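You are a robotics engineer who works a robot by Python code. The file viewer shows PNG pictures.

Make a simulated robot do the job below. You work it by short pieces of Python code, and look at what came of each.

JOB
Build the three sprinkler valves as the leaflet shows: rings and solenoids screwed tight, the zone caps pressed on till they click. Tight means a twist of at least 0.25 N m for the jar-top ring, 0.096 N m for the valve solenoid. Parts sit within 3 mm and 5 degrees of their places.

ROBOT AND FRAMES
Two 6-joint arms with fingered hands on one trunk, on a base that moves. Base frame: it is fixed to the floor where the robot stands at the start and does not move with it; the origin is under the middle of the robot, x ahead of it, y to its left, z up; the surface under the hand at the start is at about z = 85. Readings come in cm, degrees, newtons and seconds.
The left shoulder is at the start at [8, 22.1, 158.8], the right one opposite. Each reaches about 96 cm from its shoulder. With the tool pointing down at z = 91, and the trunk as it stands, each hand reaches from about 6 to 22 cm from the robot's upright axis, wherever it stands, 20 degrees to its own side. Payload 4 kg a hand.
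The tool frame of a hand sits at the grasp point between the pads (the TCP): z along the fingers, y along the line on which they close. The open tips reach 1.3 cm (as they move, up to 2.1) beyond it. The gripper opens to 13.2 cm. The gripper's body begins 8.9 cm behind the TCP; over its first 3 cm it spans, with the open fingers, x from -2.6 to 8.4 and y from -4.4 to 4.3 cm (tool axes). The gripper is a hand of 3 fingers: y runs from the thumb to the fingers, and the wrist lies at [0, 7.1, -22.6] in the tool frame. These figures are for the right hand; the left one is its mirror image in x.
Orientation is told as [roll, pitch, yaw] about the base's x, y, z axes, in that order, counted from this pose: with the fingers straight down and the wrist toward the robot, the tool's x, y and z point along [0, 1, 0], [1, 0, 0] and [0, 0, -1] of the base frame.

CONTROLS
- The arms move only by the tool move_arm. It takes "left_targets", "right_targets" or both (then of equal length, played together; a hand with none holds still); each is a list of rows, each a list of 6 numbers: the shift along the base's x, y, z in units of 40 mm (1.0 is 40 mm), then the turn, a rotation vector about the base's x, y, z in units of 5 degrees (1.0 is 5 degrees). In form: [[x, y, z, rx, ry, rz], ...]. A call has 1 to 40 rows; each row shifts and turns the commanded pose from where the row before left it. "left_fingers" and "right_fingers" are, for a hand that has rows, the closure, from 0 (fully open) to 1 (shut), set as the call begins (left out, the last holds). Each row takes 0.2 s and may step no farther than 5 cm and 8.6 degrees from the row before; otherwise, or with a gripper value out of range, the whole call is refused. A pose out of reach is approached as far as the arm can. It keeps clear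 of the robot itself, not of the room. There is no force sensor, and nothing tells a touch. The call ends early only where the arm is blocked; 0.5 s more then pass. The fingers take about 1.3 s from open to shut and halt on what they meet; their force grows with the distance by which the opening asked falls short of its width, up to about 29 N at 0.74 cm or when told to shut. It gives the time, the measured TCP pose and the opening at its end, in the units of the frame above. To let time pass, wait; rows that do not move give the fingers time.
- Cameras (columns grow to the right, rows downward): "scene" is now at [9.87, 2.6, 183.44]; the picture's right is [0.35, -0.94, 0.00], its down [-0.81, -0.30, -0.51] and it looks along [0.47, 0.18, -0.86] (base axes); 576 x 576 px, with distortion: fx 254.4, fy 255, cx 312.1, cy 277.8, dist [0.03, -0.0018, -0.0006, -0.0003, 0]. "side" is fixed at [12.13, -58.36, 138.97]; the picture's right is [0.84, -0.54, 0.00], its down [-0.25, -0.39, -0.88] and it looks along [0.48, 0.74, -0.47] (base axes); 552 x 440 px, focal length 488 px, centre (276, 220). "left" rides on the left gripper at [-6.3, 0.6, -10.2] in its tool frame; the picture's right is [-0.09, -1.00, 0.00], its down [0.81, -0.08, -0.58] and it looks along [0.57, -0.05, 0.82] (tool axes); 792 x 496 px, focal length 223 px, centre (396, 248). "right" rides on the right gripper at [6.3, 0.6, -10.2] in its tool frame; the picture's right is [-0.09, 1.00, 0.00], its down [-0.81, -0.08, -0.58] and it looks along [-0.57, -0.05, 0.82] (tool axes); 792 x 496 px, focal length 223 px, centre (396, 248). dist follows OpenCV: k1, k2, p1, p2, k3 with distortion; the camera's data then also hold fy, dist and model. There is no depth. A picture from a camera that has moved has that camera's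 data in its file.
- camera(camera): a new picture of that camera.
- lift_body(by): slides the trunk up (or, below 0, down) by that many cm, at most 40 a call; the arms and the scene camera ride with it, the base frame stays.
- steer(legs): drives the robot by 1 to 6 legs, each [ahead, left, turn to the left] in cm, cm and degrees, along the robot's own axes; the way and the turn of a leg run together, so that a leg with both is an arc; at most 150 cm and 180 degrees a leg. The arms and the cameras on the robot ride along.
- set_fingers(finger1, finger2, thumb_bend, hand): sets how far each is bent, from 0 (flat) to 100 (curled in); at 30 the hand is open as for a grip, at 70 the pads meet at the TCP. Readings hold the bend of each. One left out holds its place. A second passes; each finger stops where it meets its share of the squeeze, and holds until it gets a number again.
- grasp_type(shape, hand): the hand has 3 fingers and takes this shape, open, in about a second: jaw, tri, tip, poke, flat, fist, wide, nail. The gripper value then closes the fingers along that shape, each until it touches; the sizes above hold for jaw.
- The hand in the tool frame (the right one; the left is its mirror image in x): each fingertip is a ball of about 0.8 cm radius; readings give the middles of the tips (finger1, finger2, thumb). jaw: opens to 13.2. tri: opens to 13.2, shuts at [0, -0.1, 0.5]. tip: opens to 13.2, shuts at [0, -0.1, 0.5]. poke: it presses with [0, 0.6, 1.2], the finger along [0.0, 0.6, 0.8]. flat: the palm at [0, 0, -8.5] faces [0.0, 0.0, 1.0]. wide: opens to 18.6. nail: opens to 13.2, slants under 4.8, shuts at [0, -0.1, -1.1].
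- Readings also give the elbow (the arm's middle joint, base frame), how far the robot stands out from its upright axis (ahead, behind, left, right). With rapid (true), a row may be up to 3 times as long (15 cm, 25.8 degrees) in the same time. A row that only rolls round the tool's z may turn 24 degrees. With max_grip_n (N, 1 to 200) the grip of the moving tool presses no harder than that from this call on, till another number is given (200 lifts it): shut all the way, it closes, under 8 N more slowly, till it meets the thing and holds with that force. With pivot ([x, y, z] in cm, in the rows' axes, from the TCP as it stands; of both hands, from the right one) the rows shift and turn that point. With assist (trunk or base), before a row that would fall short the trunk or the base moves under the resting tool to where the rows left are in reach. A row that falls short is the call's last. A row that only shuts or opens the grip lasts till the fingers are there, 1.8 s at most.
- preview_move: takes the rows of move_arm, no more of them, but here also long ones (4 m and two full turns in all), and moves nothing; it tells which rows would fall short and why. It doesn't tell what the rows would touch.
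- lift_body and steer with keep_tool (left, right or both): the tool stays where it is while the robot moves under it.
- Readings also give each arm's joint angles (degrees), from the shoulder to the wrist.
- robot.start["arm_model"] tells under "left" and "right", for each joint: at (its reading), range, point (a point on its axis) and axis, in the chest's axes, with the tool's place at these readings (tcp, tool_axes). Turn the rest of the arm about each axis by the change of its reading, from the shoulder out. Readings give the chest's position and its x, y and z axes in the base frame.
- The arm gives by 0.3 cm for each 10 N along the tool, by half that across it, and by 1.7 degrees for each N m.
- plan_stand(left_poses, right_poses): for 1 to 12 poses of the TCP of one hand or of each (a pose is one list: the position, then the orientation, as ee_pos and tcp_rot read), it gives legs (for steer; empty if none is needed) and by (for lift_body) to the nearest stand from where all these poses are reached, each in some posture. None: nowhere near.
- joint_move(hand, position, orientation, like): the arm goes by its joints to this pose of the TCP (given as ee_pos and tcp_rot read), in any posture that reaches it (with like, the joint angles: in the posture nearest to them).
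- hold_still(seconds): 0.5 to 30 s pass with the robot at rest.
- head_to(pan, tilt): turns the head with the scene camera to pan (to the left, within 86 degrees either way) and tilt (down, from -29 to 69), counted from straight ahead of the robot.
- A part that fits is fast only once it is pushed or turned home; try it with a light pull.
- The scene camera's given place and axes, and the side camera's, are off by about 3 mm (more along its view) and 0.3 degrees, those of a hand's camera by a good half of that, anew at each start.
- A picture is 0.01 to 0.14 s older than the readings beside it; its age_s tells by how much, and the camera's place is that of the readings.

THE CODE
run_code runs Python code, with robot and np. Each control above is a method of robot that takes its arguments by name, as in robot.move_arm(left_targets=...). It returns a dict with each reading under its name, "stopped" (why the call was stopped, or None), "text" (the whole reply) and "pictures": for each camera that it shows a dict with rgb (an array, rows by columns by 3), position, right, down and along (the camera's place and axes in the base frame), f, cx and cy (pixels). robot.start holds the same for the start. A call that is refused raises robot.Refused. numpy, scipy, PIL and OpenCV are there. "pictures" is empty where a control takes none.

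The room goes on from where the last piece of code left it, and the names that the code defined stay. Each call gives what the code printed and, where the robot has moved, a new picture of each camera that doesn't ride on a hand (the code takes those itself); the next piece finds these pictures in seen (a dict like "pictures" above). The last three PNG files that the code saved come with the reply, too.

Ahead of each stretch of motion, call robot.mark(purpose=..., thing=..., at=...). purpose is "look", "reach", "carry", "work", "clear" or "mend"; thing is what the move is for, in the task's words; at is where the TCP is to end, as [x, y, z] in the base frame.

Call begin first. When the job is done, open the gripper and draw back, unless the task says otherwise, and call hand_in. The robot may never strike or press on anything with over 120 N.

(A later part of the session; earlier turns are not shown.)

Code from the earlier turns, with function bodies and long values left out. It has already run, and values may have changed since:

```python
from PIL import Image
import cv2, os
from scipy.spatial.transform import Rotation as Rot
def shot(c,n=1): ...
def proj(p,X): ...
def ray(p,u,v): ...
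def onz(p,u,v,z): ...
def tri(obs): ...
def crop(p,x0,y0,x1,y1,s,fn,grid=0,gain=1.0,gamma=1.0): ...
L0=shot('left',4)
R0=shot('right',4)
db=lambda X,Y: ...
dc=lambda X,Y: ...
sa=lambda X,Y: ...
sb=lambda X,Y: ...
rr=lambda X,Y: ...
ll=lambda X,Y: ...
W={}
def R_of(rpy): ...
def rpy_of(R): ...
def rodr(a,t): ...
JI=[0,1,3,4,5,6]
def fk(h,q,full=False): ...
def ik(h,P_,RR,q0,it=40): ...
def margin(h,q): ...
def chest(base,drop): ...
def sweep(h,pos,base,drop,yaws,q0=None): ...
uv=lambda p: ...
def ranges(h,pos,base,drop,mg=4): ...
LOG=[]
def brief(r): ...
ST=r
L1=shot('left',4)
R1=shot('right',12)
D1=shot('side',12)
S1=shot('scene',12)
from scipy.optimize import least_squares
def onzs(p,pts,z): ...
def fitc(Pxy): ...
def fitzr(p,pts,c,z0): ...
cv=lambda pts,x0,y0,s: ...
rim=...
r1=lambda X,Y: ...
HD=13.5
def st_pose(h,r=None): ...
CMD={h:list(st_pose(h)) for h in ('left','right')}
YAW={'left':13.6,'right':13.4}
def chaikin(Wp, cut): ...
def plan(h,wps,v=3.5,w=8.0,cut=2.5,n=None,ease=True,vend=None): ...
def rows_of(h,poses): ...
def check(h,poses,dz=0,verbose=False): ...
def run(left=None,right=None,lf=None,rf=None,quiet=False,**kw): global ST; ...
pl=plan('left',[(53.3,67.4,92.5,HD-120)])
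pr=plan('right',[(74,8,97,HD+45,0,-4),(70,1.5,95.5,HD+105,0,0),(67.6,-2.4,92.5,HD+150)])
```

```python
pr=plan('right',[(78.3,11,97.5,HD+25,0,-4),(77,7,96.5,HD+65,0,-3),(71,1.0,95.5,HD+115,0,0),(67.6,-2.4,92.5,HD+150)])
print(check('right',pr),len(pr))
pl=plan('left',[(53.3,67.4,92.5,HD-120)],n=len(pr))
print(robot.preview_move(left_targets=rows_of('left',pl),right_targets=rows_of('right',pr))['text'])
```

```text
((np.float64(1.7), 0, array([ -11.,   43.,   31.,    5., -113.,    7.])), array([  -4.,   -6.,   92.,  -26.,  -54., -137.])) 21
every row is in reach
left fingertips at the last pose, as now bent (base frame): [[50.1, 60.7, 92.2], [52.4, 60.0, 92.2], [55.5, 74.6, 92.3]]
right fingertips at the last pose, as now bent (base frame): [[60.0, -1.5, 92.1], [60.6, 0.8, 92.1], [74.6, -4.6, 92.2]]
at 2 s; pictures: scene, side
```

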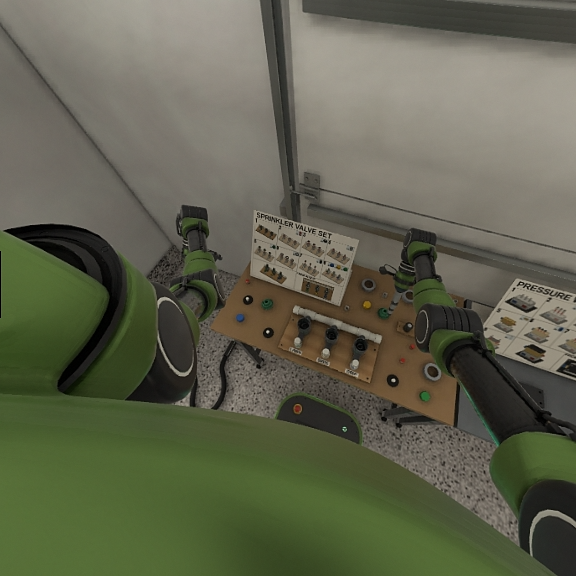

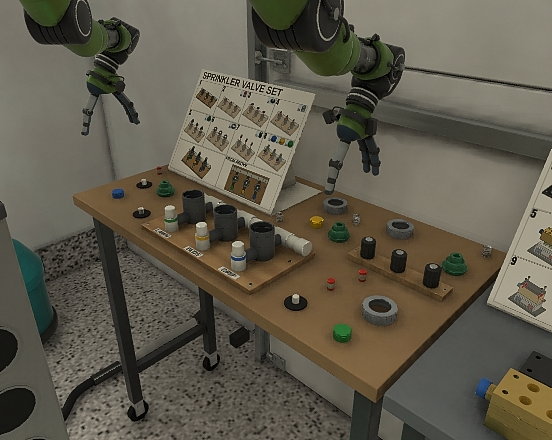

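```python
robot.mark(purpose='reach',thing='filter screens',at=[67.6,-2.4,92.5])
run(pl,pr,lf=0.75,rf=0.75)
print(ST['left_fingertips'],ST['right_fingertips'],ST['left_bend'],ST['right_bend'])
R2=shot('right',4); L2=shot('left',4); D2=shot('side',4)
crop(R2,0,0,792,496,2,'r.png',50,1.2); crop(L2,0,0,792,496,2,'l.png',50,1.2); crop(D2,280,170,460,320,7,'a.png',20,1.3)
```

```text
t=8.1 left at [53.26 67.45 92.66] rot [0.1, 0.0, -106.7] err [-0.04  0.05  0.16] [-0.03 -0.1  -0.2 ] w=3.3 q=[27.0, 8.7, 0.0, 76.1, -25.9, -52.5, -137.3] chest z 158.8
t=8.1 right at [67.44 -2.41 92.72] rot [0.0, -0.1, 163.5] err [-0.16 -0.01  0.22] [ 0.03  0.1  -0.  ] w=3.33 q=[-3.7, -6.7, 0.0, 93.5, -25.8, -54.7, -137.2] chest z 158.8
[[-1.16, 2.56, 0.52], [1.26, 2.44, 0.46], [0.0, -2.48, 0.39]] [[1.2, 2.52, 0.47], [-1.3, 2.56, 0.51], [-0.02, -2.64, 0.41]] [60.0, 60.0, 60.0] [60.0, 60.0, 60.0]
at 8 s; pictures: scene, side, r.png, l.png, a.png
```

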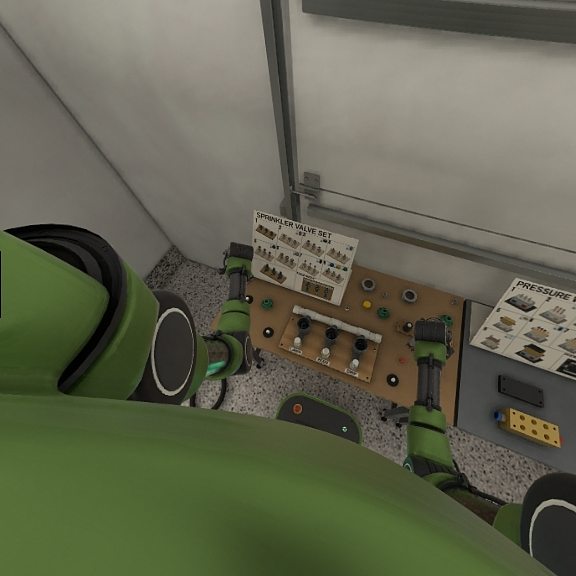

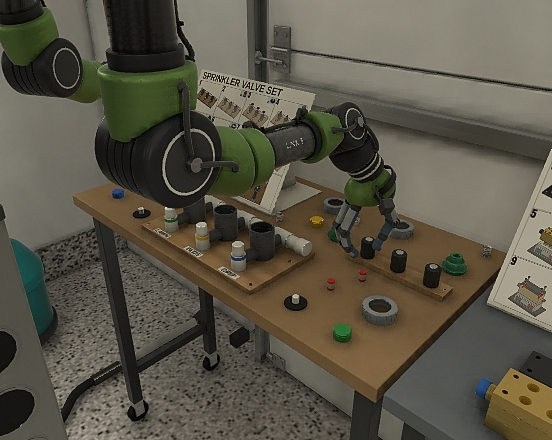

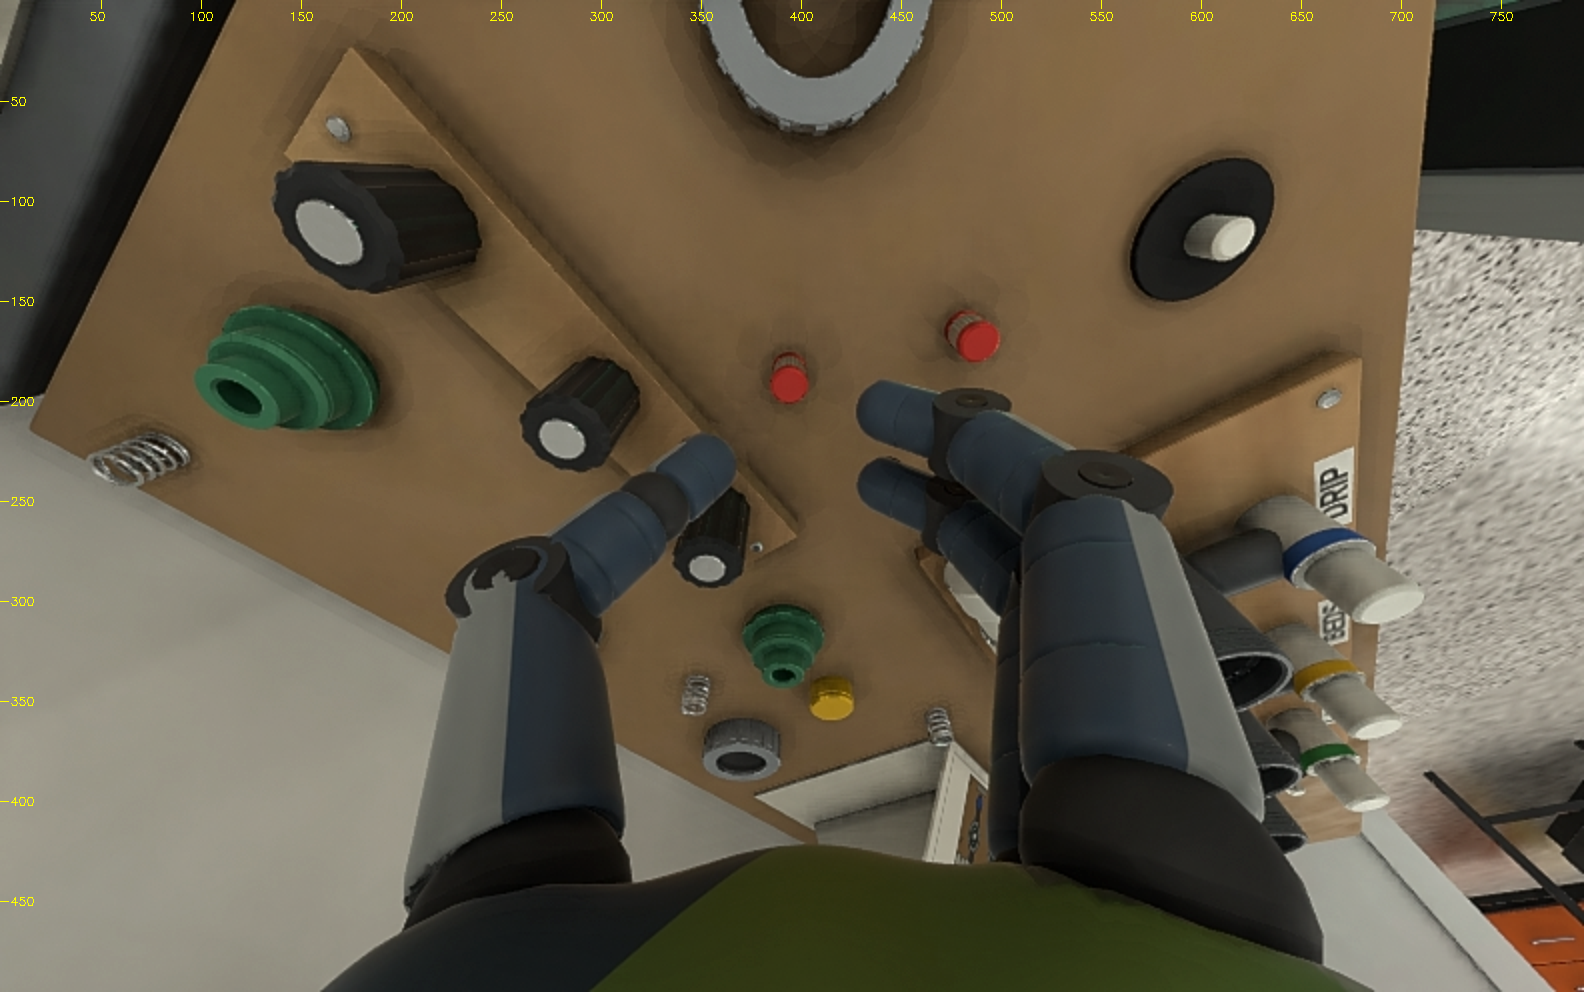

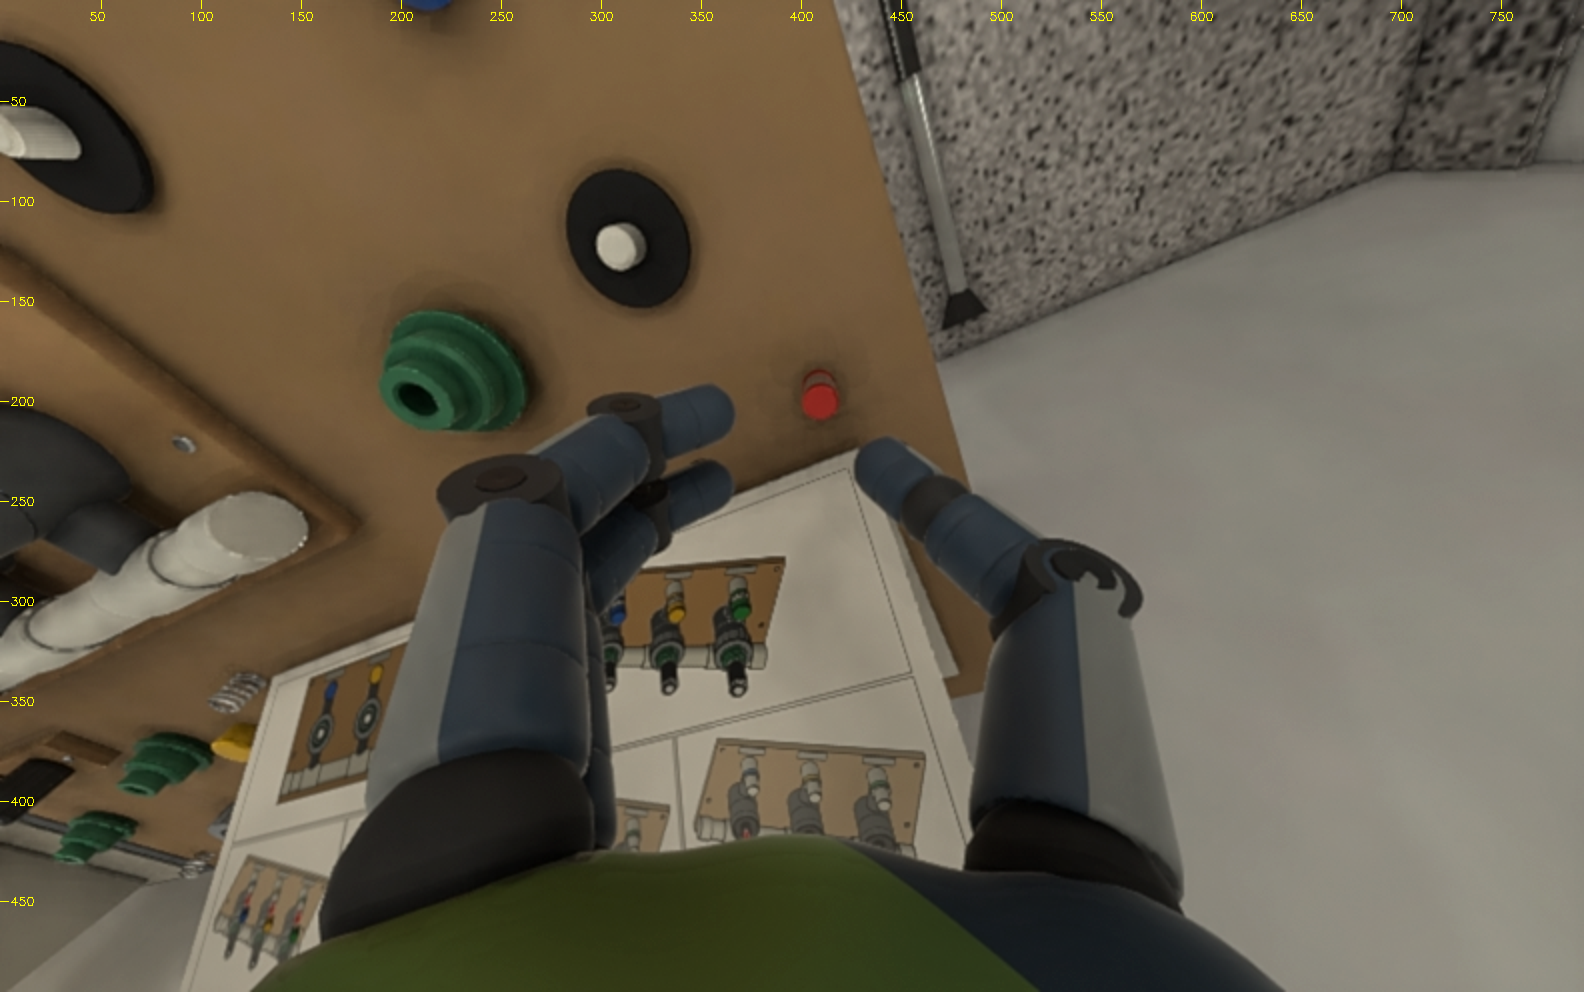

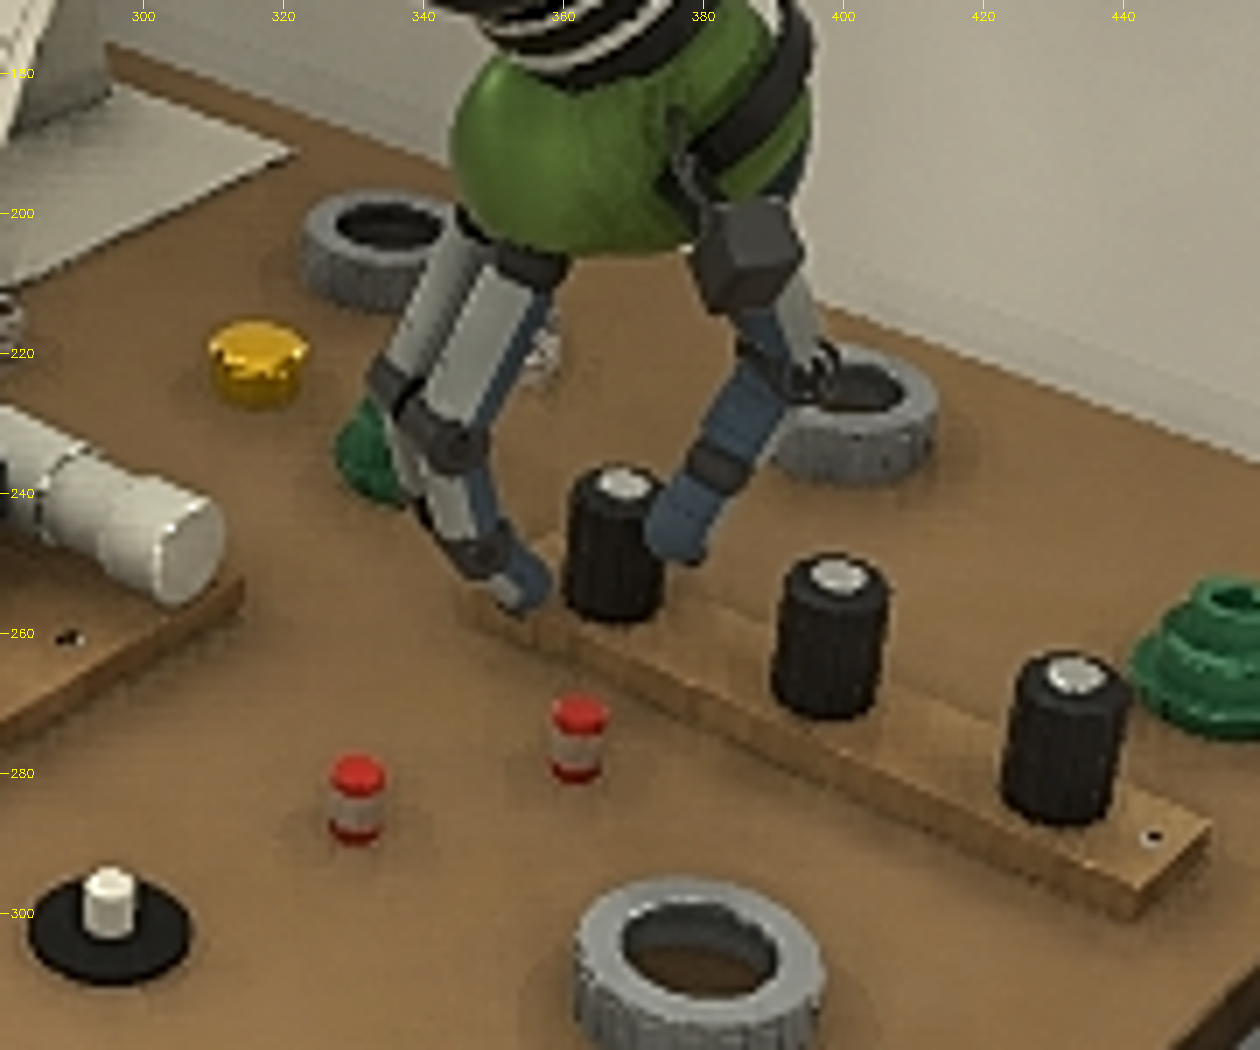

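```python
from scipy.ndimage import map_coordinates, gaussian_filter1d
def rays(p,UV):
    UV=np.asarray(UV,float); x=(UV[:,0]-p['cx'])/p['f']; y=(UV[:,1]-p['cy'])/p.get('fy',p['f'])
    if 'dist' in p:
        q=cv2.undistortPoints(np.c_[x,y][:,None,:],np.eye(3),np.array(p['dist']))[:,0]; x,y=q.T
    return p['along'][None]+x[:,None]*p['right']+y[:,None]*p['down']
def onzs(p,UV,z):
    d=rays(p,UV); return p['position']+d*((z-p['position'][2])/d[:,2])[:,None]
def samp(p,UV):
    im=p['fl']; return np.stack([map_coordinates(im[...,k],[UV[...,1]-0.5,UV[...,0]-0.5],order=1,mode='nearest') for k in range(3)],-1)
def topv(p,c,z,half,n=400,gain=1.3,gamma=0.8,circ=()):
    # rectified view of plane z: picture up = +x, picture left = +y
    g=(np.arange(n)+0.5)/n*2*half-half; X=c[0]-g[:,None]+0*g[None]; Y=c[1]-g[None]+0*g[:,None]
    UV=proj(p,np.stack([X,Y,np.full_like(X,z)],-1)).astype(np.float32)
    im=cv2.remap(p['fl'],UV[...,0]-0.5,UV[...,1]-0.5,cv2.INTER_CUBIC)
    im=np.clip(255*(np.clip(im,0,999)*gain/255)**gamma,0,255).astype(np.uint8)
    for cc,zz,r_,col in circ:
        t=np.linspace(0,2*np.pi,48,endpoint=False); Q=np.c_[cc[0]+r_*np.cos(t),cc[1]+r_*np.sin(t),np.full(48,zz)]
        Q=p['position']+(Q-p['position'])*((z-p['position'][2])/(zz-p['position'][2]))
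        for q in Q: cv2.circle(im,(int((c[1]-q[1]+half)/2/half*n),int((c[0]-q[0]+half)/2/half*n)),1,col,-1)
    return im
def edges(p,c,z,r_,wt=(1,1,1),sign=0,srch=2.5,ang=None,N=72,minstr=3):
    t=np.radians(np.linspace(0,360,N,endpoint=False)) if ang is None else np.radians(ang)
    Q=lambda rr_,tt:proj(p,np.c_[c[0]+rr_*np.cos(tt),c[1]+rr_*np.sin(tt),np.full(len(tt),z)])
    A=Q(r_,t); T=Q(r_,t+0.01)-A; T/=np.linalg.norm(T,axis=1)[:,None]; Nn=np.c_[T[:,1],-T[:,0]]
    Nn*=np.sign(((Q(r_*1.01,t)-A)*Nn).sum(1))[:,None]
    s=np.arange(-srch-1.5,srch+1.51,0.1); pr_=0
    for o in (-0.6,0,0.6): pr_=pr_+samp(p,(A+o*T)[:,None]+s[None,:,None]*Nn[:,None])@np.array(wt,float)/3/np.abs(wt).sum()
    g=gaussian_filter1d(pr_,5,axis=1,order=1,mode='nearest')*10; g=np.abs(g) if sign==0 else g*sign
    g[:,np.abs(s)>srch]=-1e9; k=g.argmax(1); st=g.max(1); ok=(st>minstr)&(np.abs(s[k])<srch-0.15)
    E=A+s[k][:,None]*Nn; H,Wd=p['fl'].shape[:2]; ok&=(E[:,0]>2)&(E[:,0]<Wd-2)&(E[:,1]>2)&(E[:,1]<H-2)
    return E[ok]
def rfit(Pxy,c,r_,fixr=False,sc=0.02):
    f=(lambda x:np.linalg.norm(Pxy[:,:2]-x[:2],axis=1)-r_) if fixr else (lambda x:np.linalg.norm(Pxy[:,:2]-x[:2],axis=1)-x[2])
    s=least_squares(f,[c[0],c[1]]+([] if fixr else [r_]),loss='cauchy',f_scale=sc); return s.x[:2],(r_ if fixr else s.x[2]),s.fun
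def disc(p,c,z,r_,fixr=False,sr=(4,2.5,1.5),**kw):
    c=np.array(c[:2],float)
    for s_ in sr:
        E=edges(p,c,z,r_,srch=s_,**kw)
        if len(E)<6: return None
        c,r_,e=rfit(onzs(p,E,z),c,r_,fixr,sc=0.015*s_)
    ok=np.abs(e)<0.06
    return dict(c=c,r=r_,z=z,E=E[ok],n=int(ok.sum()),rms=float(np.sqrt((e[ok]**2).mean())),px=proj(p,[c[0],c[1],z]))
def sheet(ims,fn,cols=4):
    while len(ims)%cols: ims=ims+[np.zeros_like(ims[0])]
    Image.fromarray(np.vstack([np.hstack(ims[i:i+cols]) for i in range(0,len(ims),cols)])).save(fn)
def lab(im,s): cv2.putText(im,s,(4,16),0,0.55,(255,255,0),1); return im
VW=dict(R0=R0,R1=R1,R2=R2,L0=L0,L2=L2,D=D1)
OBS={}
def ob(vw,name,X,Y,z,r_,s=2,**kw):
    p=VW[vw]; d=disc(p,onz(p,X/s,Y/s,z),z,r_,**kw)
    if d is None: print(vw,name,'fail'); return
    OBS[vw,name]=d; print(vw,name,d['c'],round(d['r'],3),d['n'],round(d['rms'],3))
    IM.append(lab(topv(p,d['c'],z,r_*2,260,circ=[(d['c'],z,d['r'],(0,255,255))]),vw+' '+name))
IM=[]
for vw,nm,X,Y in [('R0','sol2',1213,137),('R0','sol3',1181,342),('R1','sol1',698,540),('R1','sol2',721,624),('R1','sol3',737,685),('R2','sol3',329,232),('R2','sol2',562,438),('R2','sol1',707,568)]: ob(vw,nm,X,Y,90.15,0.75,sign=-1)
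for vw,nm,X,Y in [('R0','fil1',786,78),('R0','fil2',974,92),('R1','fil2',623,552),('R2','fil2',790,384),('R2','fil1',978,341),('L0','filL',616,477),('L2','filL',820,402)]: ob(vw,nm,X,Y,86.85,0.68,sign=-1,wt=(1,-1,0),sr=(2.5,1.5,1.2),minstr=1.5)
for vw,nm,X,Y in [('R0','diaR',574,112),('R2','diaR',1234,238),('L0','diaL2',726,396),('L2','diaL2',616,248)]: ob(vw,nm,X,Y,86.7,0.6,sign=-1,sr=(2.5,1.5,1.2))
for vw,nm,X,Y in [('R0','bonR',1391,264),('R1','bonM',733,346),('R2','bonR',237,396),('L0','bonL',646,207),('L2','bonL',416,399)]: ob(vw,nm,X,Y,88.3,0.62,sign=1,sr=(2.5,1.5,1.2))
sheet(IM,'a.png',6)
```

```text
R0 sol2 [74.57 -4.59] 0.697 72 0.018
R0 sol3 [ 76.17 -11.34] 0.701 72 0.016
R1 sol1 [72.97  2.26] 0.714 72 0.02
R1 sol2 [74.58 -4.58] 0.716 70 0.02
R1 sol3 [ 76.19 -11.38] 0.715 65 0.019
R2 sol3 [ 75.98 -11.48] 0.697 72 0.015
R2 sol2 [74.38 -4.73] 0.698 72 0.012
R2 sol1 [72.78  2.02] 0.705 72 0.015
R0 fil1 [60.89 -1.37] 0.69 72 0.01
R0 fil2 [67.68 -2.4 ] 0.692 72 0.009
R1 fil2 [67.54 -2.52] 0.667 60 0.019
R2 fil2 [67.49 -2.54] 0.697 72 0.01
R2 fil1 [60.71 -1.5 ] 0.697 63 0.02
L0 filL [53.92 68.21] 0.72 72 0.024
L2 filL [54.17 68.2 ] 0.7 72 0.011
R0 diaR [52.88 -1.55] 0.609 69 0.012
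R2 diaR [52.78 -1.7 ] 0.598 69 0.011
L0 diaL2 [47.48 62.57] 0.62 72 0.017
L2 diaL2 [47.76 62.62] 0.617 71 0.013
R0 bonR [85.08 -9.53] 0.615 71 0.011
R1 bonM [74.04 12.56] 0.628 59 0.015
R2 bonR [84.95 -9.67] 0.619 72 0.013
L0 bonL [50.42 54.38] 0.651 67 0.019
L2 bonL [50.68 54.45] 0.603 71 0.016
at 8 s; pictures: a.png
```

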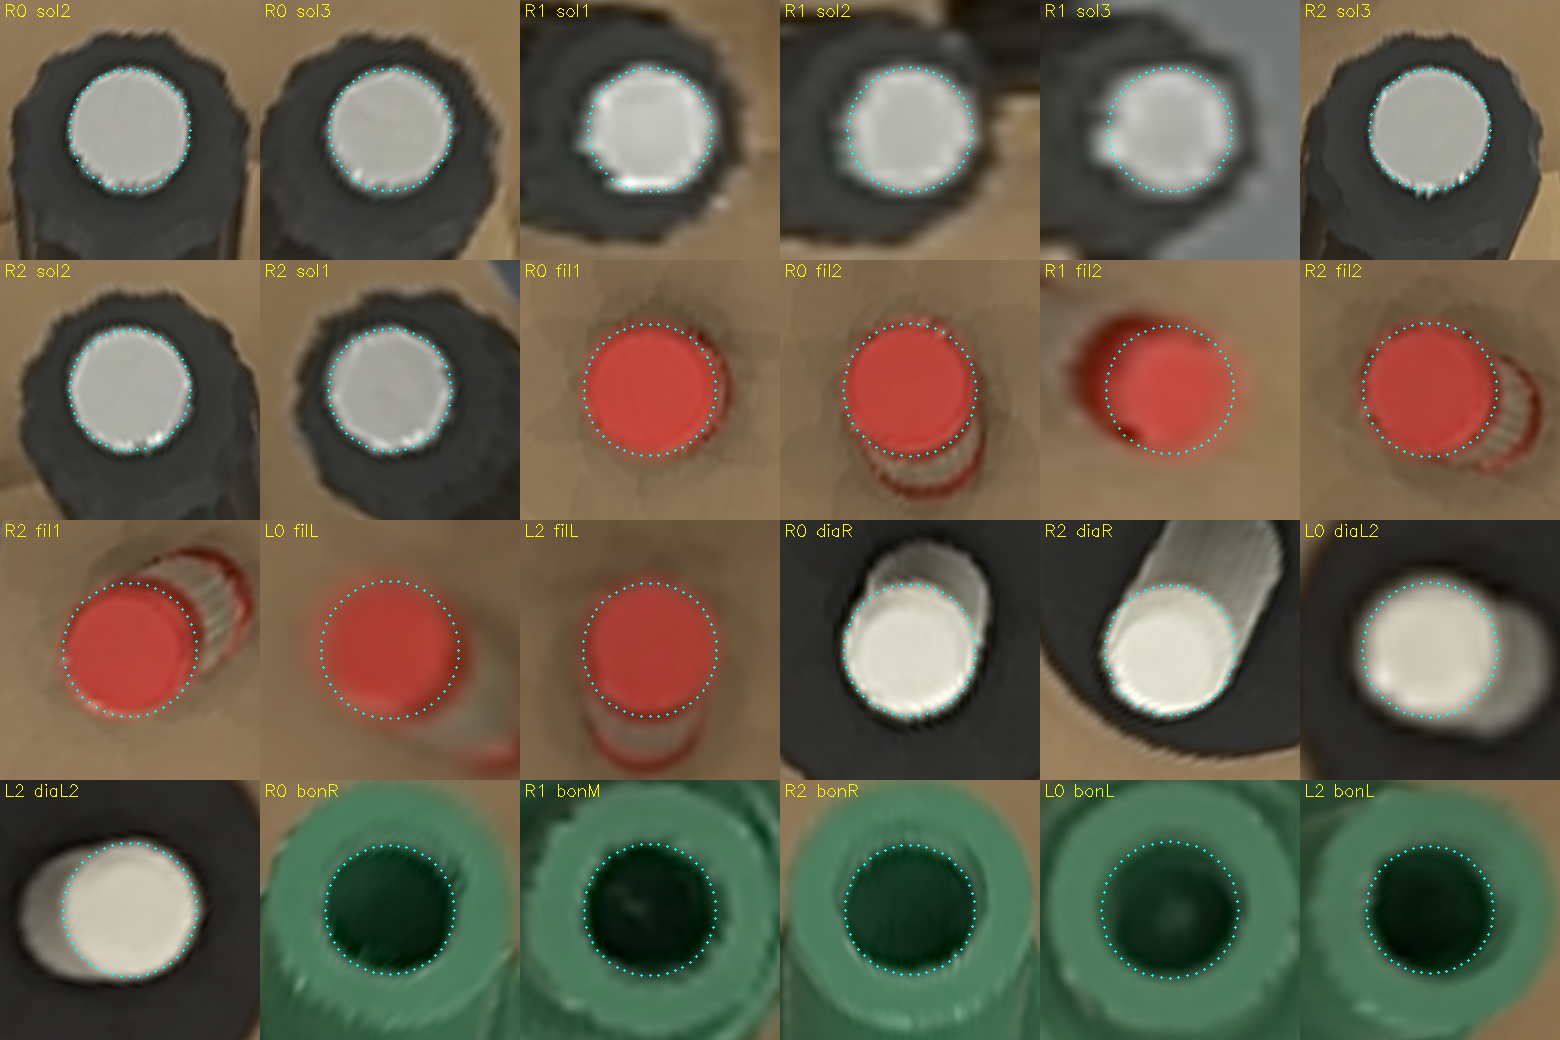

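```python
def camR(p): return np.c_[p['right'],p['down'],p['along']]
for p,pos,rot in [(R0,[60.19,-10.72,98.53],[-0.1,-0.2,0]),(R1,[76.72,12.61,98.56],[-0.1,0,13.4]),(R2,ST['right_ee_pos'],ST['right_tcp_rot']),(L0,[44.27,59.44,98.62],[-0.2,0,0]),(L1,[44.7,77.15,98.7],[-0.1,0,13.6]),(L2,ST['left_ee_pos'],ST['left_tcp_rot'])]:
    R=R_of(rot); print(R.T@(p['position']-pos),np.round(R.T@p['along'],4).tolist(),np.round(R.T@p['right'],4).tolist())
    p['tcp']=np.array(pos,float); p['Rt']=R
R0['tips']=R1['tips']=np.array(robot.start['right_fingertips']);L0['tips']=L1['tips']=np.array(robot.start['left_fingertips'])
R2['tips']=np.array(ST['right_fingertips']);L2['tips']=np.array(ST['left_fingertips'])
def ballpts(p,C,r_=0.8,N=60):
    d=C-p['position']; L=np.linalg.norm(d); d/=L; a=np.cross(d,p['down']); a/=np.linalg.norm(a); b=np.cross(d,a)
    t=np.linspace(0,2*np.pi,N,endpoint=False); rr_=r_*np.sqrt(1-(r_/L)**2)
    return proj(p,C-d*r_*r_/L+rr_*(np.cos(t)[:,None]*a+np.sin(t)[:,None]*b))
def ballview(p,C,s=8,hw=24):
    u,v=proj(p,C).astype(int); im=crop(p,u-hw,v-hw,u+hw,v+hw,s,None,0,1.5,0.8)
    for q in ballpts(p,C): cv2.circle(im,(int((q[0]-u+hw)*s),int((q[1]-v+hw)*s)),1,(255,255,0),-1)
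    return im
sheet([ballview(p,p['tcp']+p['Rt']@t) for p in (R2,R1,L2,L0) for t in p['tips']],'a.png',3)
```

```text
[  6.24   0.57 -10.19] [-0.5716, -0.0538, 0.8187] [-0.0929, 0.9956, 0.0004]
[  6.48   0.52 -10.23] [-0.5729, -0.0506, 0.818] [-0.0905, 0.9958, -0.0017]
[  6.26   0.57 -10.07] [-0.5734, -0.0533, 0.8175] [-0.0928, 0.9957, -0.0002]
[ -6.52   0.56 -10.31] [0.5748, -0.0522, 0.8167] [-0.0922, -0.9958, 0.0012]
[ -6.35   0.69 -10.2 ] [0.5722, -0.0549, 0.8183] [-0.093, -0.9957, -0.0017]
[ -6.13   0.75 -10.33] [0.5715, -0.0527, 0.8189] [-0.0919, -0.9957, 0.0001]
at 8 s; pictures: a.png
```

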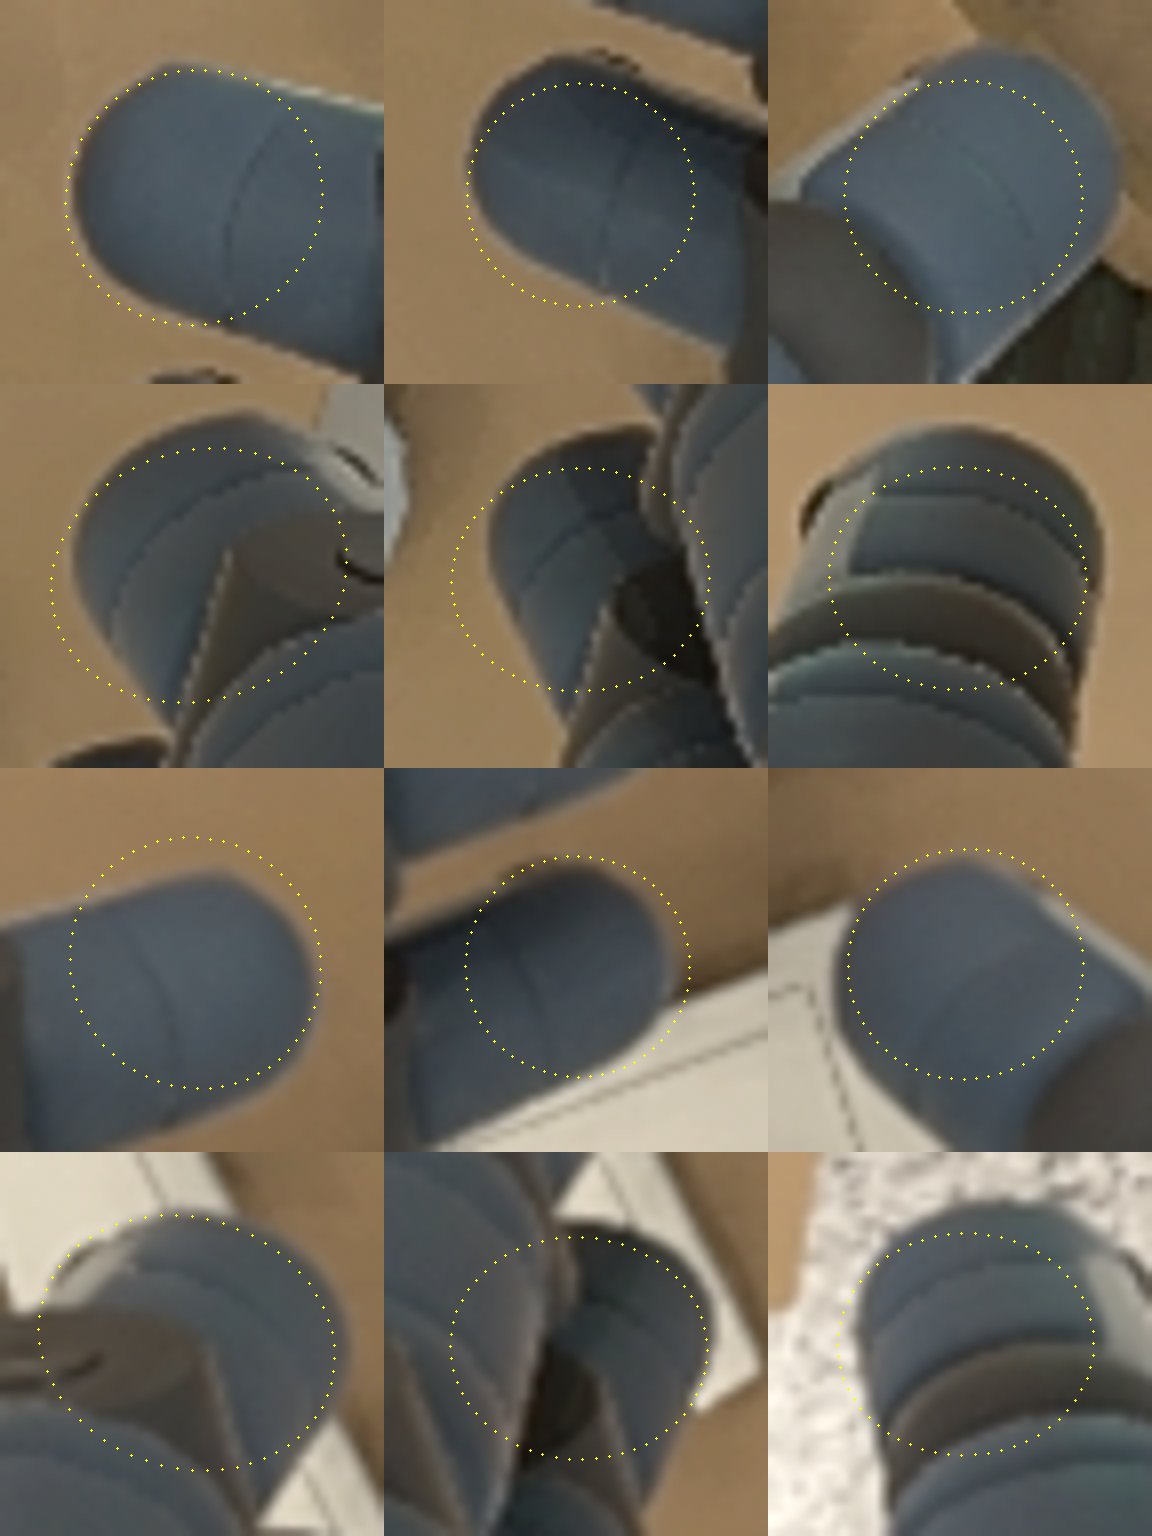

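```python
def nomcam(h):
    s=1 if h=='right' else -1
    a=np.array([-0.5724*s,-0.0530,0.8182]); a/=np.linalg.norm(a); r_=np.array([-0.0922,0.9957*s,0]); r_-=a*(r_@a); r_/=np.linalg.norm(r_)
    return np.array([6.3*s,0.6,-10.2]),np.c_[r_,np.cross(a,r_),a]
def rawp(p): return p.get('raw',p)
def toolpose(p,h):
    q=rawp(p); t,Rn=nomcam(h); u_,_,vt=np.linalg.svd(camR(q)@Rn.T); R=u_@vt; return q['position']-R@t,R
for nm,p,h in [('R0',R0,'right'),('R1',R1,'right'),('R2',R2,'right'),('L0',L0,'left'),('L2',L2,'left')]:
    p['hand']=h; t,R=toolpose(p,h); print(nm,t,rpy_of(R))
D1['hand']='side'
COR={'right':np.zeros(6),'left':np.zeros(6),'side':np.zeros(6)}
def corr(p,x=None):
    q=rawp(p); h=p['hand']; x=COR[h] if x is None else x; o=dict(p); o['raw']={k:q[k] for k in ('position','right','down','along')}
    Rc=camR(q)
    if h=='side': o['position']=q['position']+Rc@x[:3]
    else: o['position']=q['position']+toolpose(p,h)[1]@x[:3]
    R2_=Rc@Rot.from_rotvec(np.radians(x[3:])).as_matrix(); o['right'],o['down'],o['along']=R2_.T; return o
def BA(verbose=True):
    keys=list(OBS); names=sorted({k[1] for k in keys}); names=[n for n in names if sum(k[1]==n for k in keys)>1]; keys=[k for k in keys if k[1] in names]
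    vws=sorted({k[0] for k in keys}); hs=['right','left','side']
    X0=np.array([[*[OBS[k] for k in keys if k[1]==n][-1]['c'],[OBS[k] for k in keys if k[1]==n][-1]['z']] for n in names])
    def f(x):
        C={h:x[6*i:6*i+6] for i,h in enumerate(hs)}; X=x[18:18+X0.size].reshape(-1,3); dv=x[18+X0.size:].reshape(-1,3)
        ps={}
        for i,v in enumerate(vws):
            ps[v]=corr(VW[v],C[VW[v]['hand']]); ps[v]['position']=ps[v]['position']+dv[i]
        e=[(proj(ps[k[0]],X[names.index(k[1])])-OBS[k]['px'])/OBS[k].get('sig',0.25) for k in keys]
        pri=[C['right']/[.17,.17,.2,.17,.17,.17],C['left']/[.17,.17,.2,.17,.17,.17],C['side']/[.3,.3,.6,.3,.3,.3],dv.ravel()/0.015]
        return np.concatenate(e+pri)
    s=least_squares(f,np.r_[COR['right'],COR['left'],COR['side'],X0.ravel(),np.zeros(3*len(vws))],loss='soft_l1',f_scale=2)
    sd=np.sqrt(np.diag(np.linalg.inv(s.jac.T@s.jac)))
    for i,h in enumerate(hs): COR[h]=s.x[6*i:6*i+6]; print(h,COR[h].round(3).tolist(),'sd',sd[6*i:6*i+6])
    X=s.x[18:18+X0.size].reshape(-1,3); e=s.fun[:2*len(keys)].reshape(-1,2)
    for i,n in enumerate(names):
        PT[n]=X[i]
        if verbose: print(n,X[i],sd[18+3*i:21+3*i],{k[0]:(e[j]*OBS[k].get('sig',0.25)).round(1).tolist() for j,k in enumerate(keys) if k[1]==n})
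PT={}
for k in OBS:
    if not k[1].startswith('sol'): OBS[k]['sig']=0.45
BA()
```

```text
R0 [ 60.15 -10.77  98.51] [-0.04 -0.18 -0.04]
R1 [76.63 12.77 98.59] [-0.13 -0.1  13.5 ]
R2 [67.48 -2.36 92.6 ] [ -0.07  -0.1  163.46]
L0 [44.24 59.25 98.75] [-0.04 -0.06 -0.  ]
L2 [53.37 67.26 92.78] [   0.04   -0.01 -106.72]
right [-0.104, -0.094, -0.001, 0.087, 0.029, 0.013] sd [0.03 0.04 0.2  0.09 0.09 0.06]
left [-0.106, 0.095, 0.0, 0.035, -0.037, 0.002] sd [0.13 0.12 0.2  0.17 0.16 0.17]
side [0.0, -0.0, 0.0, -0.0, -0.0, 0.0] sd [0.3 0.3 0.6 0.3 0.3 0.3]
bonL [50.56 54.27 88.19] [0.05 0.12 0.34] {'L0': [0.0, -0.0], 'L2': [0.0, 0.0]}
bonR [84.95 -9.6  88.35] [0.3  0.05 0.32] {'R0': [0.1, 0.1], 'R2': [0.1, -0.0]}
diaL2 [47.62 62.5  86.57] [0.08 0.04 0.4 ] {'L0': [-0.1, -0.0], 'L2': [-0.0, -0.1]}
diaR [52.76 -1.6  86.55] [0.07 0.03 0.23] {'R0': [0.1, -0.2], 'R2': [0.0, -0.2]}
fil1 [60.81 -1.45 86.85] [0.03 0.04 0.24] {'R0': [0.0, -0.0], 'R2': [0.0, -0.0]}
fil2 [67.57 -2.49 86.93] [0.03 0.03 0.21] {'R0': [-0.0, 0.2], 'R1': [0.3, 0.0], 'R2': [0.2, 0.2]}
filL [54.06 68.13 86.79] [0.09 0.14 0.45] {'L0': [0.0, -0.0], 'L2': [0.0, 0.0]}
sol1 [72.92  2.13 90.08] [0.02 0.03 0.2 ] {'R1': [0.1, 0.0], 'R2': [0.1, -0.0]}
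sol2 [74.52 -4.66 90.11] [0.03 0.02 0.2 ] {'R0': [-0.1, -0.0], 'R1': [-0.1, -0.1], 'R2': [-0.1, 0.1]}
sol3 [ 76.12 -11.43  90.11] [0.05 0.02 0.21] {'R0': [0.0, -0.0], 'R1': [-0.1, -0.1], 'R2': [-0.0, -0.0]}
at 8 s; pictures: none, as the robot has not moved
```

```python
def zoomv(p,X,half,s,circ=(),gain=1.3,gamma=0.8):
    u,v=proj(p,X).astype(int); H,Wd=p['rgb'].shape[:2]
    M=np.array([[s,0,-(u-half)*s+(s-1)/2],[0,s,-(v-half)*s+(s-1)/2]],float)
    im=cv2.warpAffine(p['fl'],M,(2*half*s,2*half*s),flags=cv2.INTER_CUBIC)
    im=np.clip(255*(np.clip(im,0,999)*gain/255)**gamma,0,255).astype(np.uint8)
    for c,z,r_,col in circ:
        t=np.linspace(0,2*np.pi,40,endpoint=False)
        for q in proj(p,np.c_[c[0]+r_*np.cos(t),c[1]+r_*np.sin(t),np.full(40,z)]): cv2.circle(im,(int((q[0]-u+half)*s),int((q[1]-v+half)*s)),1,col,-1)
    return im
def az(p,c): d=np.array(c[:2])-p['position'][:2]; return np.degrees(np.arctan2(d[1],d[0]))
def arc(p,c,side,half=70,N=40): return az(p,c)+(0 if side=='far' else 180)+np.linspace(-half,half,N)
def zfit(p,c,z,r_,side,half=70,fixr=False,sr=(3,1.5),**kw):
    for s_ in sr:
        E=edges(p,c,z,r_,srch=s_,ang=arc(p,c,side,half),**kw)
        if len(E)<5: return None
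        f=lambda x:np.linalg.norm(onzs(p,E,x[0])[:,:2]-c[:2],axis=1)-(r_ if fixr else x[1])
        s=least_squares(f,[z,r_],loss='cauchy',f_scale=0.02); z=s.x[0]; r_=r_ if fixr else s.x[1]
    return round(z,3),round(r_,3),len(E),round(float(np.median(np.abs(s.fun))),3)
cR2=corr(R2);cL2=corr(L2);cR1=corr(R1);cR0=corr(R0)
Y_=(255,255,0);C_=(0,255,255)
for p,k in ((cR2,'fil1'),(cR2,'fil2'),(cR0,'fil2'),(cL2,'filL')):
    print(k,'top',zfit(p,PT[k],86.9,0.69,'far',85,wt=(1,-1,0),sign=-1),'bottom',zfit(p,PT[k],84.9,0.69,'near',50,True,wt=(1,1,1),sign=1,minstr=1))
for p,k in ((cR2,'diaR'),(cR0,'diaR'),(cL2,'diaL2')):
    print(k,'far',zfit(p,PT[k],85.2,2.0,'far',88,sign=1),'near',zfit(p,PT[k],85,2.0,'near',88,sign=1),'stem top',zfit(p,PT[k],86.6,0.6,'far',88,sign=-1),'stem base',zfit(p,PT[k],85.2,0.6,'near',60,True,sign=-1))
ims=[zoomv(cR2,PT['fil1']-[0,0,1],25,10,[(PT['fil1'],86.9,.69,Y_),(PT['fil1'],84.9,.69,C_)]),zoomv(cR2,PT['fil2']-[0,0,1],25,10,[(PT['fil2'],86.9,.69,Y_),(PT['fil2'],84.9,.69,C_)]),zoomv(cR2,PT['diaR']-[0,0,1],50,5,[(PT['diaR'],86.6,.6,Y_),(PT['diaR'],85,2,C_)]),
 zoomv(cR2,PT['bonR']-[0,0,2],50,5),zoomv(cR2,np.array([95,-9.7,86]),50,5),zoomv(cR2,PT['sol2']-[0,0,2],50,5)]
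sheet(ims,'a.png',3)
```

```text
fil1 top (np.float64(86.928), np.float64(0.666), 40, 0.007) bottom (np.float64(85.035), 0.69, 40, 0.007)
fil2 top (np.float64(86.883), np.float64(0.696), 40, 0.015) bottom (np.float64(85.149), 0.69, 37, 0.008)
fil2 top (np.float64(86.983), np.float64(0.682), 40, 0.007) bottom (np.float64(85.196), 0.69, 35, 0.008)
filL top (np.float64(86.803), np.float64(0.698), 40, 0.008) bottom (np.float64(85.029), 0.69, 40, 0.008)
diaR far (np.float64(85.23), np.float64(2.114), 40, 0.007) near (np.float64(85.022), np.float64(2.116), 40, 0.006) stem top (np.float64(86.559), np.float64(0.599), 40, 0.008) stem base (np.float64(85.322), 0.6, 40, 0.003)
diaR far (np.float64(85.284), np.float64(2.108), 40, 0.006) near (np.float64(85.059), np.float64(2.121), 40, 0.01) stem top (np.float64(86.575), np.float64(0.612), 40, 0.014) stem base (np.float64(85.33), 0.6, 40, 0.009)
diaL2 far (np.float64(85.199), np.float64(2.112), 40, 0.005) near (np.float64(85.026), np.float64(2.12), 40, 0.005) stem top (np.float64(86.567), np.float64(0.624), 40, 0.006) stem base (np.float64(85.226), 0.6, 40, 0.006)
at 8 s; pictures: a.png
```

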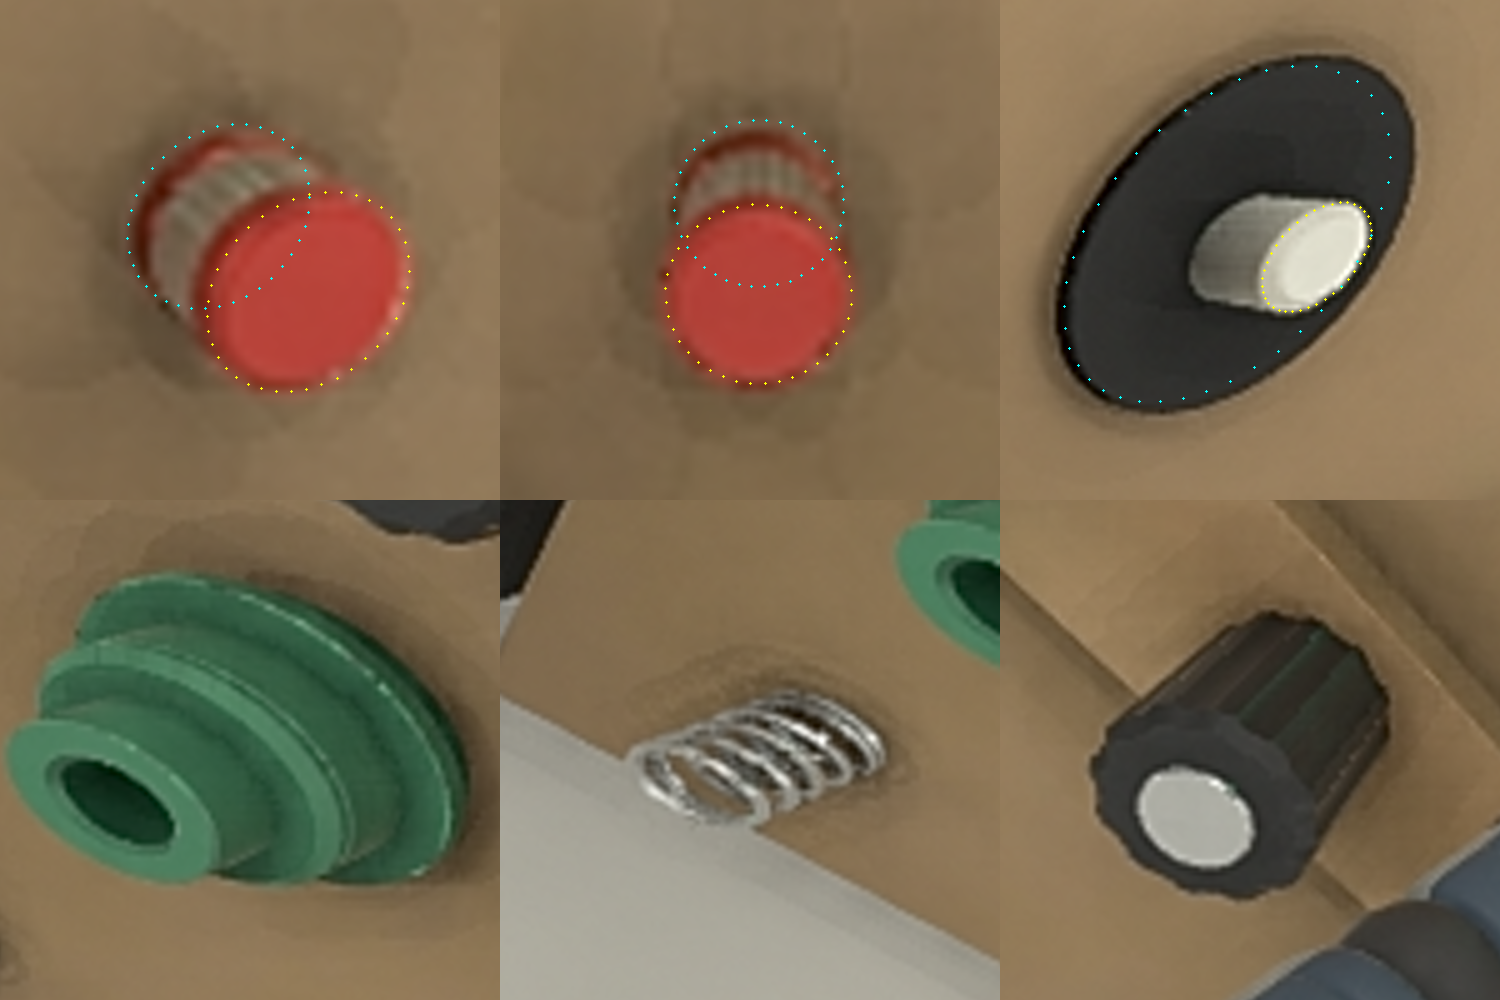

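```python
t,R=toolpose(R2,'right')
dd=lambda X,Y:(D2,280+X/7,170+Y/7); r2=lambda X,Y:(cR2,X/2,Y/2)
for nm,o in dict(thumbknuckle=[dd(812,372),r2(505,565)],f1knuckle=[dd(455,447),r2(1106,473)],f1dip=[dd(487,562),r2(971,401)],thumbtip=[dd(676,535),r2(707,464)],f1tip=[dd(522,587),r2(887,411)]).items():
    X,e=tri(o); print(nm,R.T@(X-t),e)
def ontool(p,h,u,v,x):
    t,R=toolpose(p,h); d=R.T@ray(p,u,v); o=R.T@(p['position']-t); return o+d*(x-o[0])/d[0]
print('thumb knuckle at x=1',ontool(cR2,'right',505/2,565/2,1.0),'outer',ontool(cR2,'right',446/2,595/2,0.9))
print('f1 knuckle',ontool(cR2,'right',1106/2,473/2,2.2),ontool(cR2,'right',1173/2,495/2,2.1),'dip',ontool(cR2,'right',971/2,401/2,2.05))
```

```text
thumbknuckle [ 1.73 -4.51 -5.16] [[-0.5, 0.4], [-4.1, 1.8]]
f1knuckle [ 1.94  5.11 -4.46] [[0.6, 1.0], [4.1, 5.9]]
f1dip [ 1.94  4.06 -1.11] [[0.3, 0.2], [1.0, 1.0]]
thumbtip [ 0.2  -2.25  0.12] [[0.5, 0.1], [1.7, 0.8]]
f1tip [1.14 2.57 0.39] [[0.5, 0.3], [1.5, 1.4]]
thumb knuckle at x=1 [ 1.   -5.23 -4.25] outer [ 0.9  -6.04 -4.81]
f1 knuckle [ 2.2   4.89 -4.49] [ 2.1   5.55 -5.02] dip [ 2.05  3.97 -1.22]
at 8 s; pictures: none, as the robot has not moved
```

```python
OFF={}; OFFR={}
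def look(h,n=3):
    p=shot(h,n); p['hand']=h; t,R=toolpose(p,h); p['tcp'],p['Rt']=t,R
    OFF[h]=t-CMD[h][0]; OFFR[h]=np.degrees(Rot.from_matrix(R@CMD[h][1].T).as_rotvec())
    return corr(p)
def ydir(yaw): return np.array([np.cos(np.radians(yaw)),np.sin(np.radians(yaw)),0])
def tgt(h,P_,yaw): return (*(np.array(P_,float)-OFF[h]),yaw)
look('right',1);look('left',1);print(OFF,OFFR)
gR=np.array([*PT['fil2'][:2],86.93-0.35+0.47])-0.25*ydir(143); gL=np.array([*PT['filL'][:2],86.85-0.35+0.47])-0.25*ydir(-106.5)
pr=plan('right',[tgt('right',gR+[0,0,2.5],145),tgt('right',gR,143)],v=2,cut=1); pl=plan('left',[tgt('left',gL+[0,0,2.5],-106.5),tgt('left',gL,-106.5)],v=2,cut=1,n=len(pr))
print(check('right',pr),check('left',pl),len(pr))
robot.mark(purpose='reach',thing='filter screens',at=gR.tolist())
run(pl,pr,lf=0.82,rf=0.82)
R3=look('right');L3=look('left');print(R3['tcp'],gR,L3['tcp'],gL,OFF,OFFR)
def intool(p,X): return p['Rt'].T@(np.array(X)-p['tcp'])
for p,k,z in ((R3,'fil2',86.9),(L3,'filL',86.82)):
    d=disc(p,PT[k],z,0.69,sign=-1,wt=(1,-1,0),sr=(2.5,1.5,1.2),minstr=1.5); print(k,d['c'],d['r'],d['n'],intool(p,[*d['c'],z]))
D3=shot('side',4)
sheet([zoomv(R3,R3['tcp'],60,5),zoomv(L3,L3['tcp'],60,5),zoomv(D3,R3['tcp']+[0,0,2],50,6)],'a.png',3)
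```

```text
{'right': array([-0.12,  0.04,  0.1 ]), 'left': array([ 0.07, -0.14,  0.28])} {'right': array([ 0.1 ,  0.08, -0.04]), 'left': array([-0.02, -0.03, -0.22])}
((np.float64(41.2), 0, array([  -5.,   -5.,   90.,  -29.,  -56., -131.])), array([  -6.,   -0.,   77.,  -39.,  -59., -107.])) ((np.float64(36.3), 0, array([  27.,   11.,   71.,  -27.,  -50., -136.])), array([  27.,   16.,   56.,  -32.,  -41., -129.])) 5
t=9.6 left at [53.98 68.47 86.82] rot [0.1, 0.0, -106.7] err [-0.08 -0.04  0.13] [-0.03 -0.1  -0.2 ] w=2.4 q=[27.5, 14.3, 0.0, 58.4, -31.1, -41.6, -129.9] chest z 158.8
t=9.6 right at [67.67 -2.91 87.14] rot [0.0, -0.3, 143.3] err [-0.22 -0.23  0.19] [0.18 0.24 0.3 ] w=2.39 q=[-5.9, -1.5, 0.0, 78.6, -38.3, -58.8, -108.7] chest z 158.8
[67.72 -2.73 87.06] [67.77 -2.64 87.05] [54.15 68.52 86.94] [54.13 68.37 86.97] {'right': array([-0.16, -0.05,  0.11]), 'left': array([0.1 , 0.01, 0.25])} {'right': array([0.26, 0.28, 0.31]), 'left': array([ 0.04,  0.08, -0.19])}
fil2 [67.55 -2.56] 0.6904224470345168 56 [-0.03  0.25  0.16]
filL [54.14 68.27] 0.7109436143886709 65 [0.06 0.24 0.12]
at 10 s; pictures: scene, side, a.png
```

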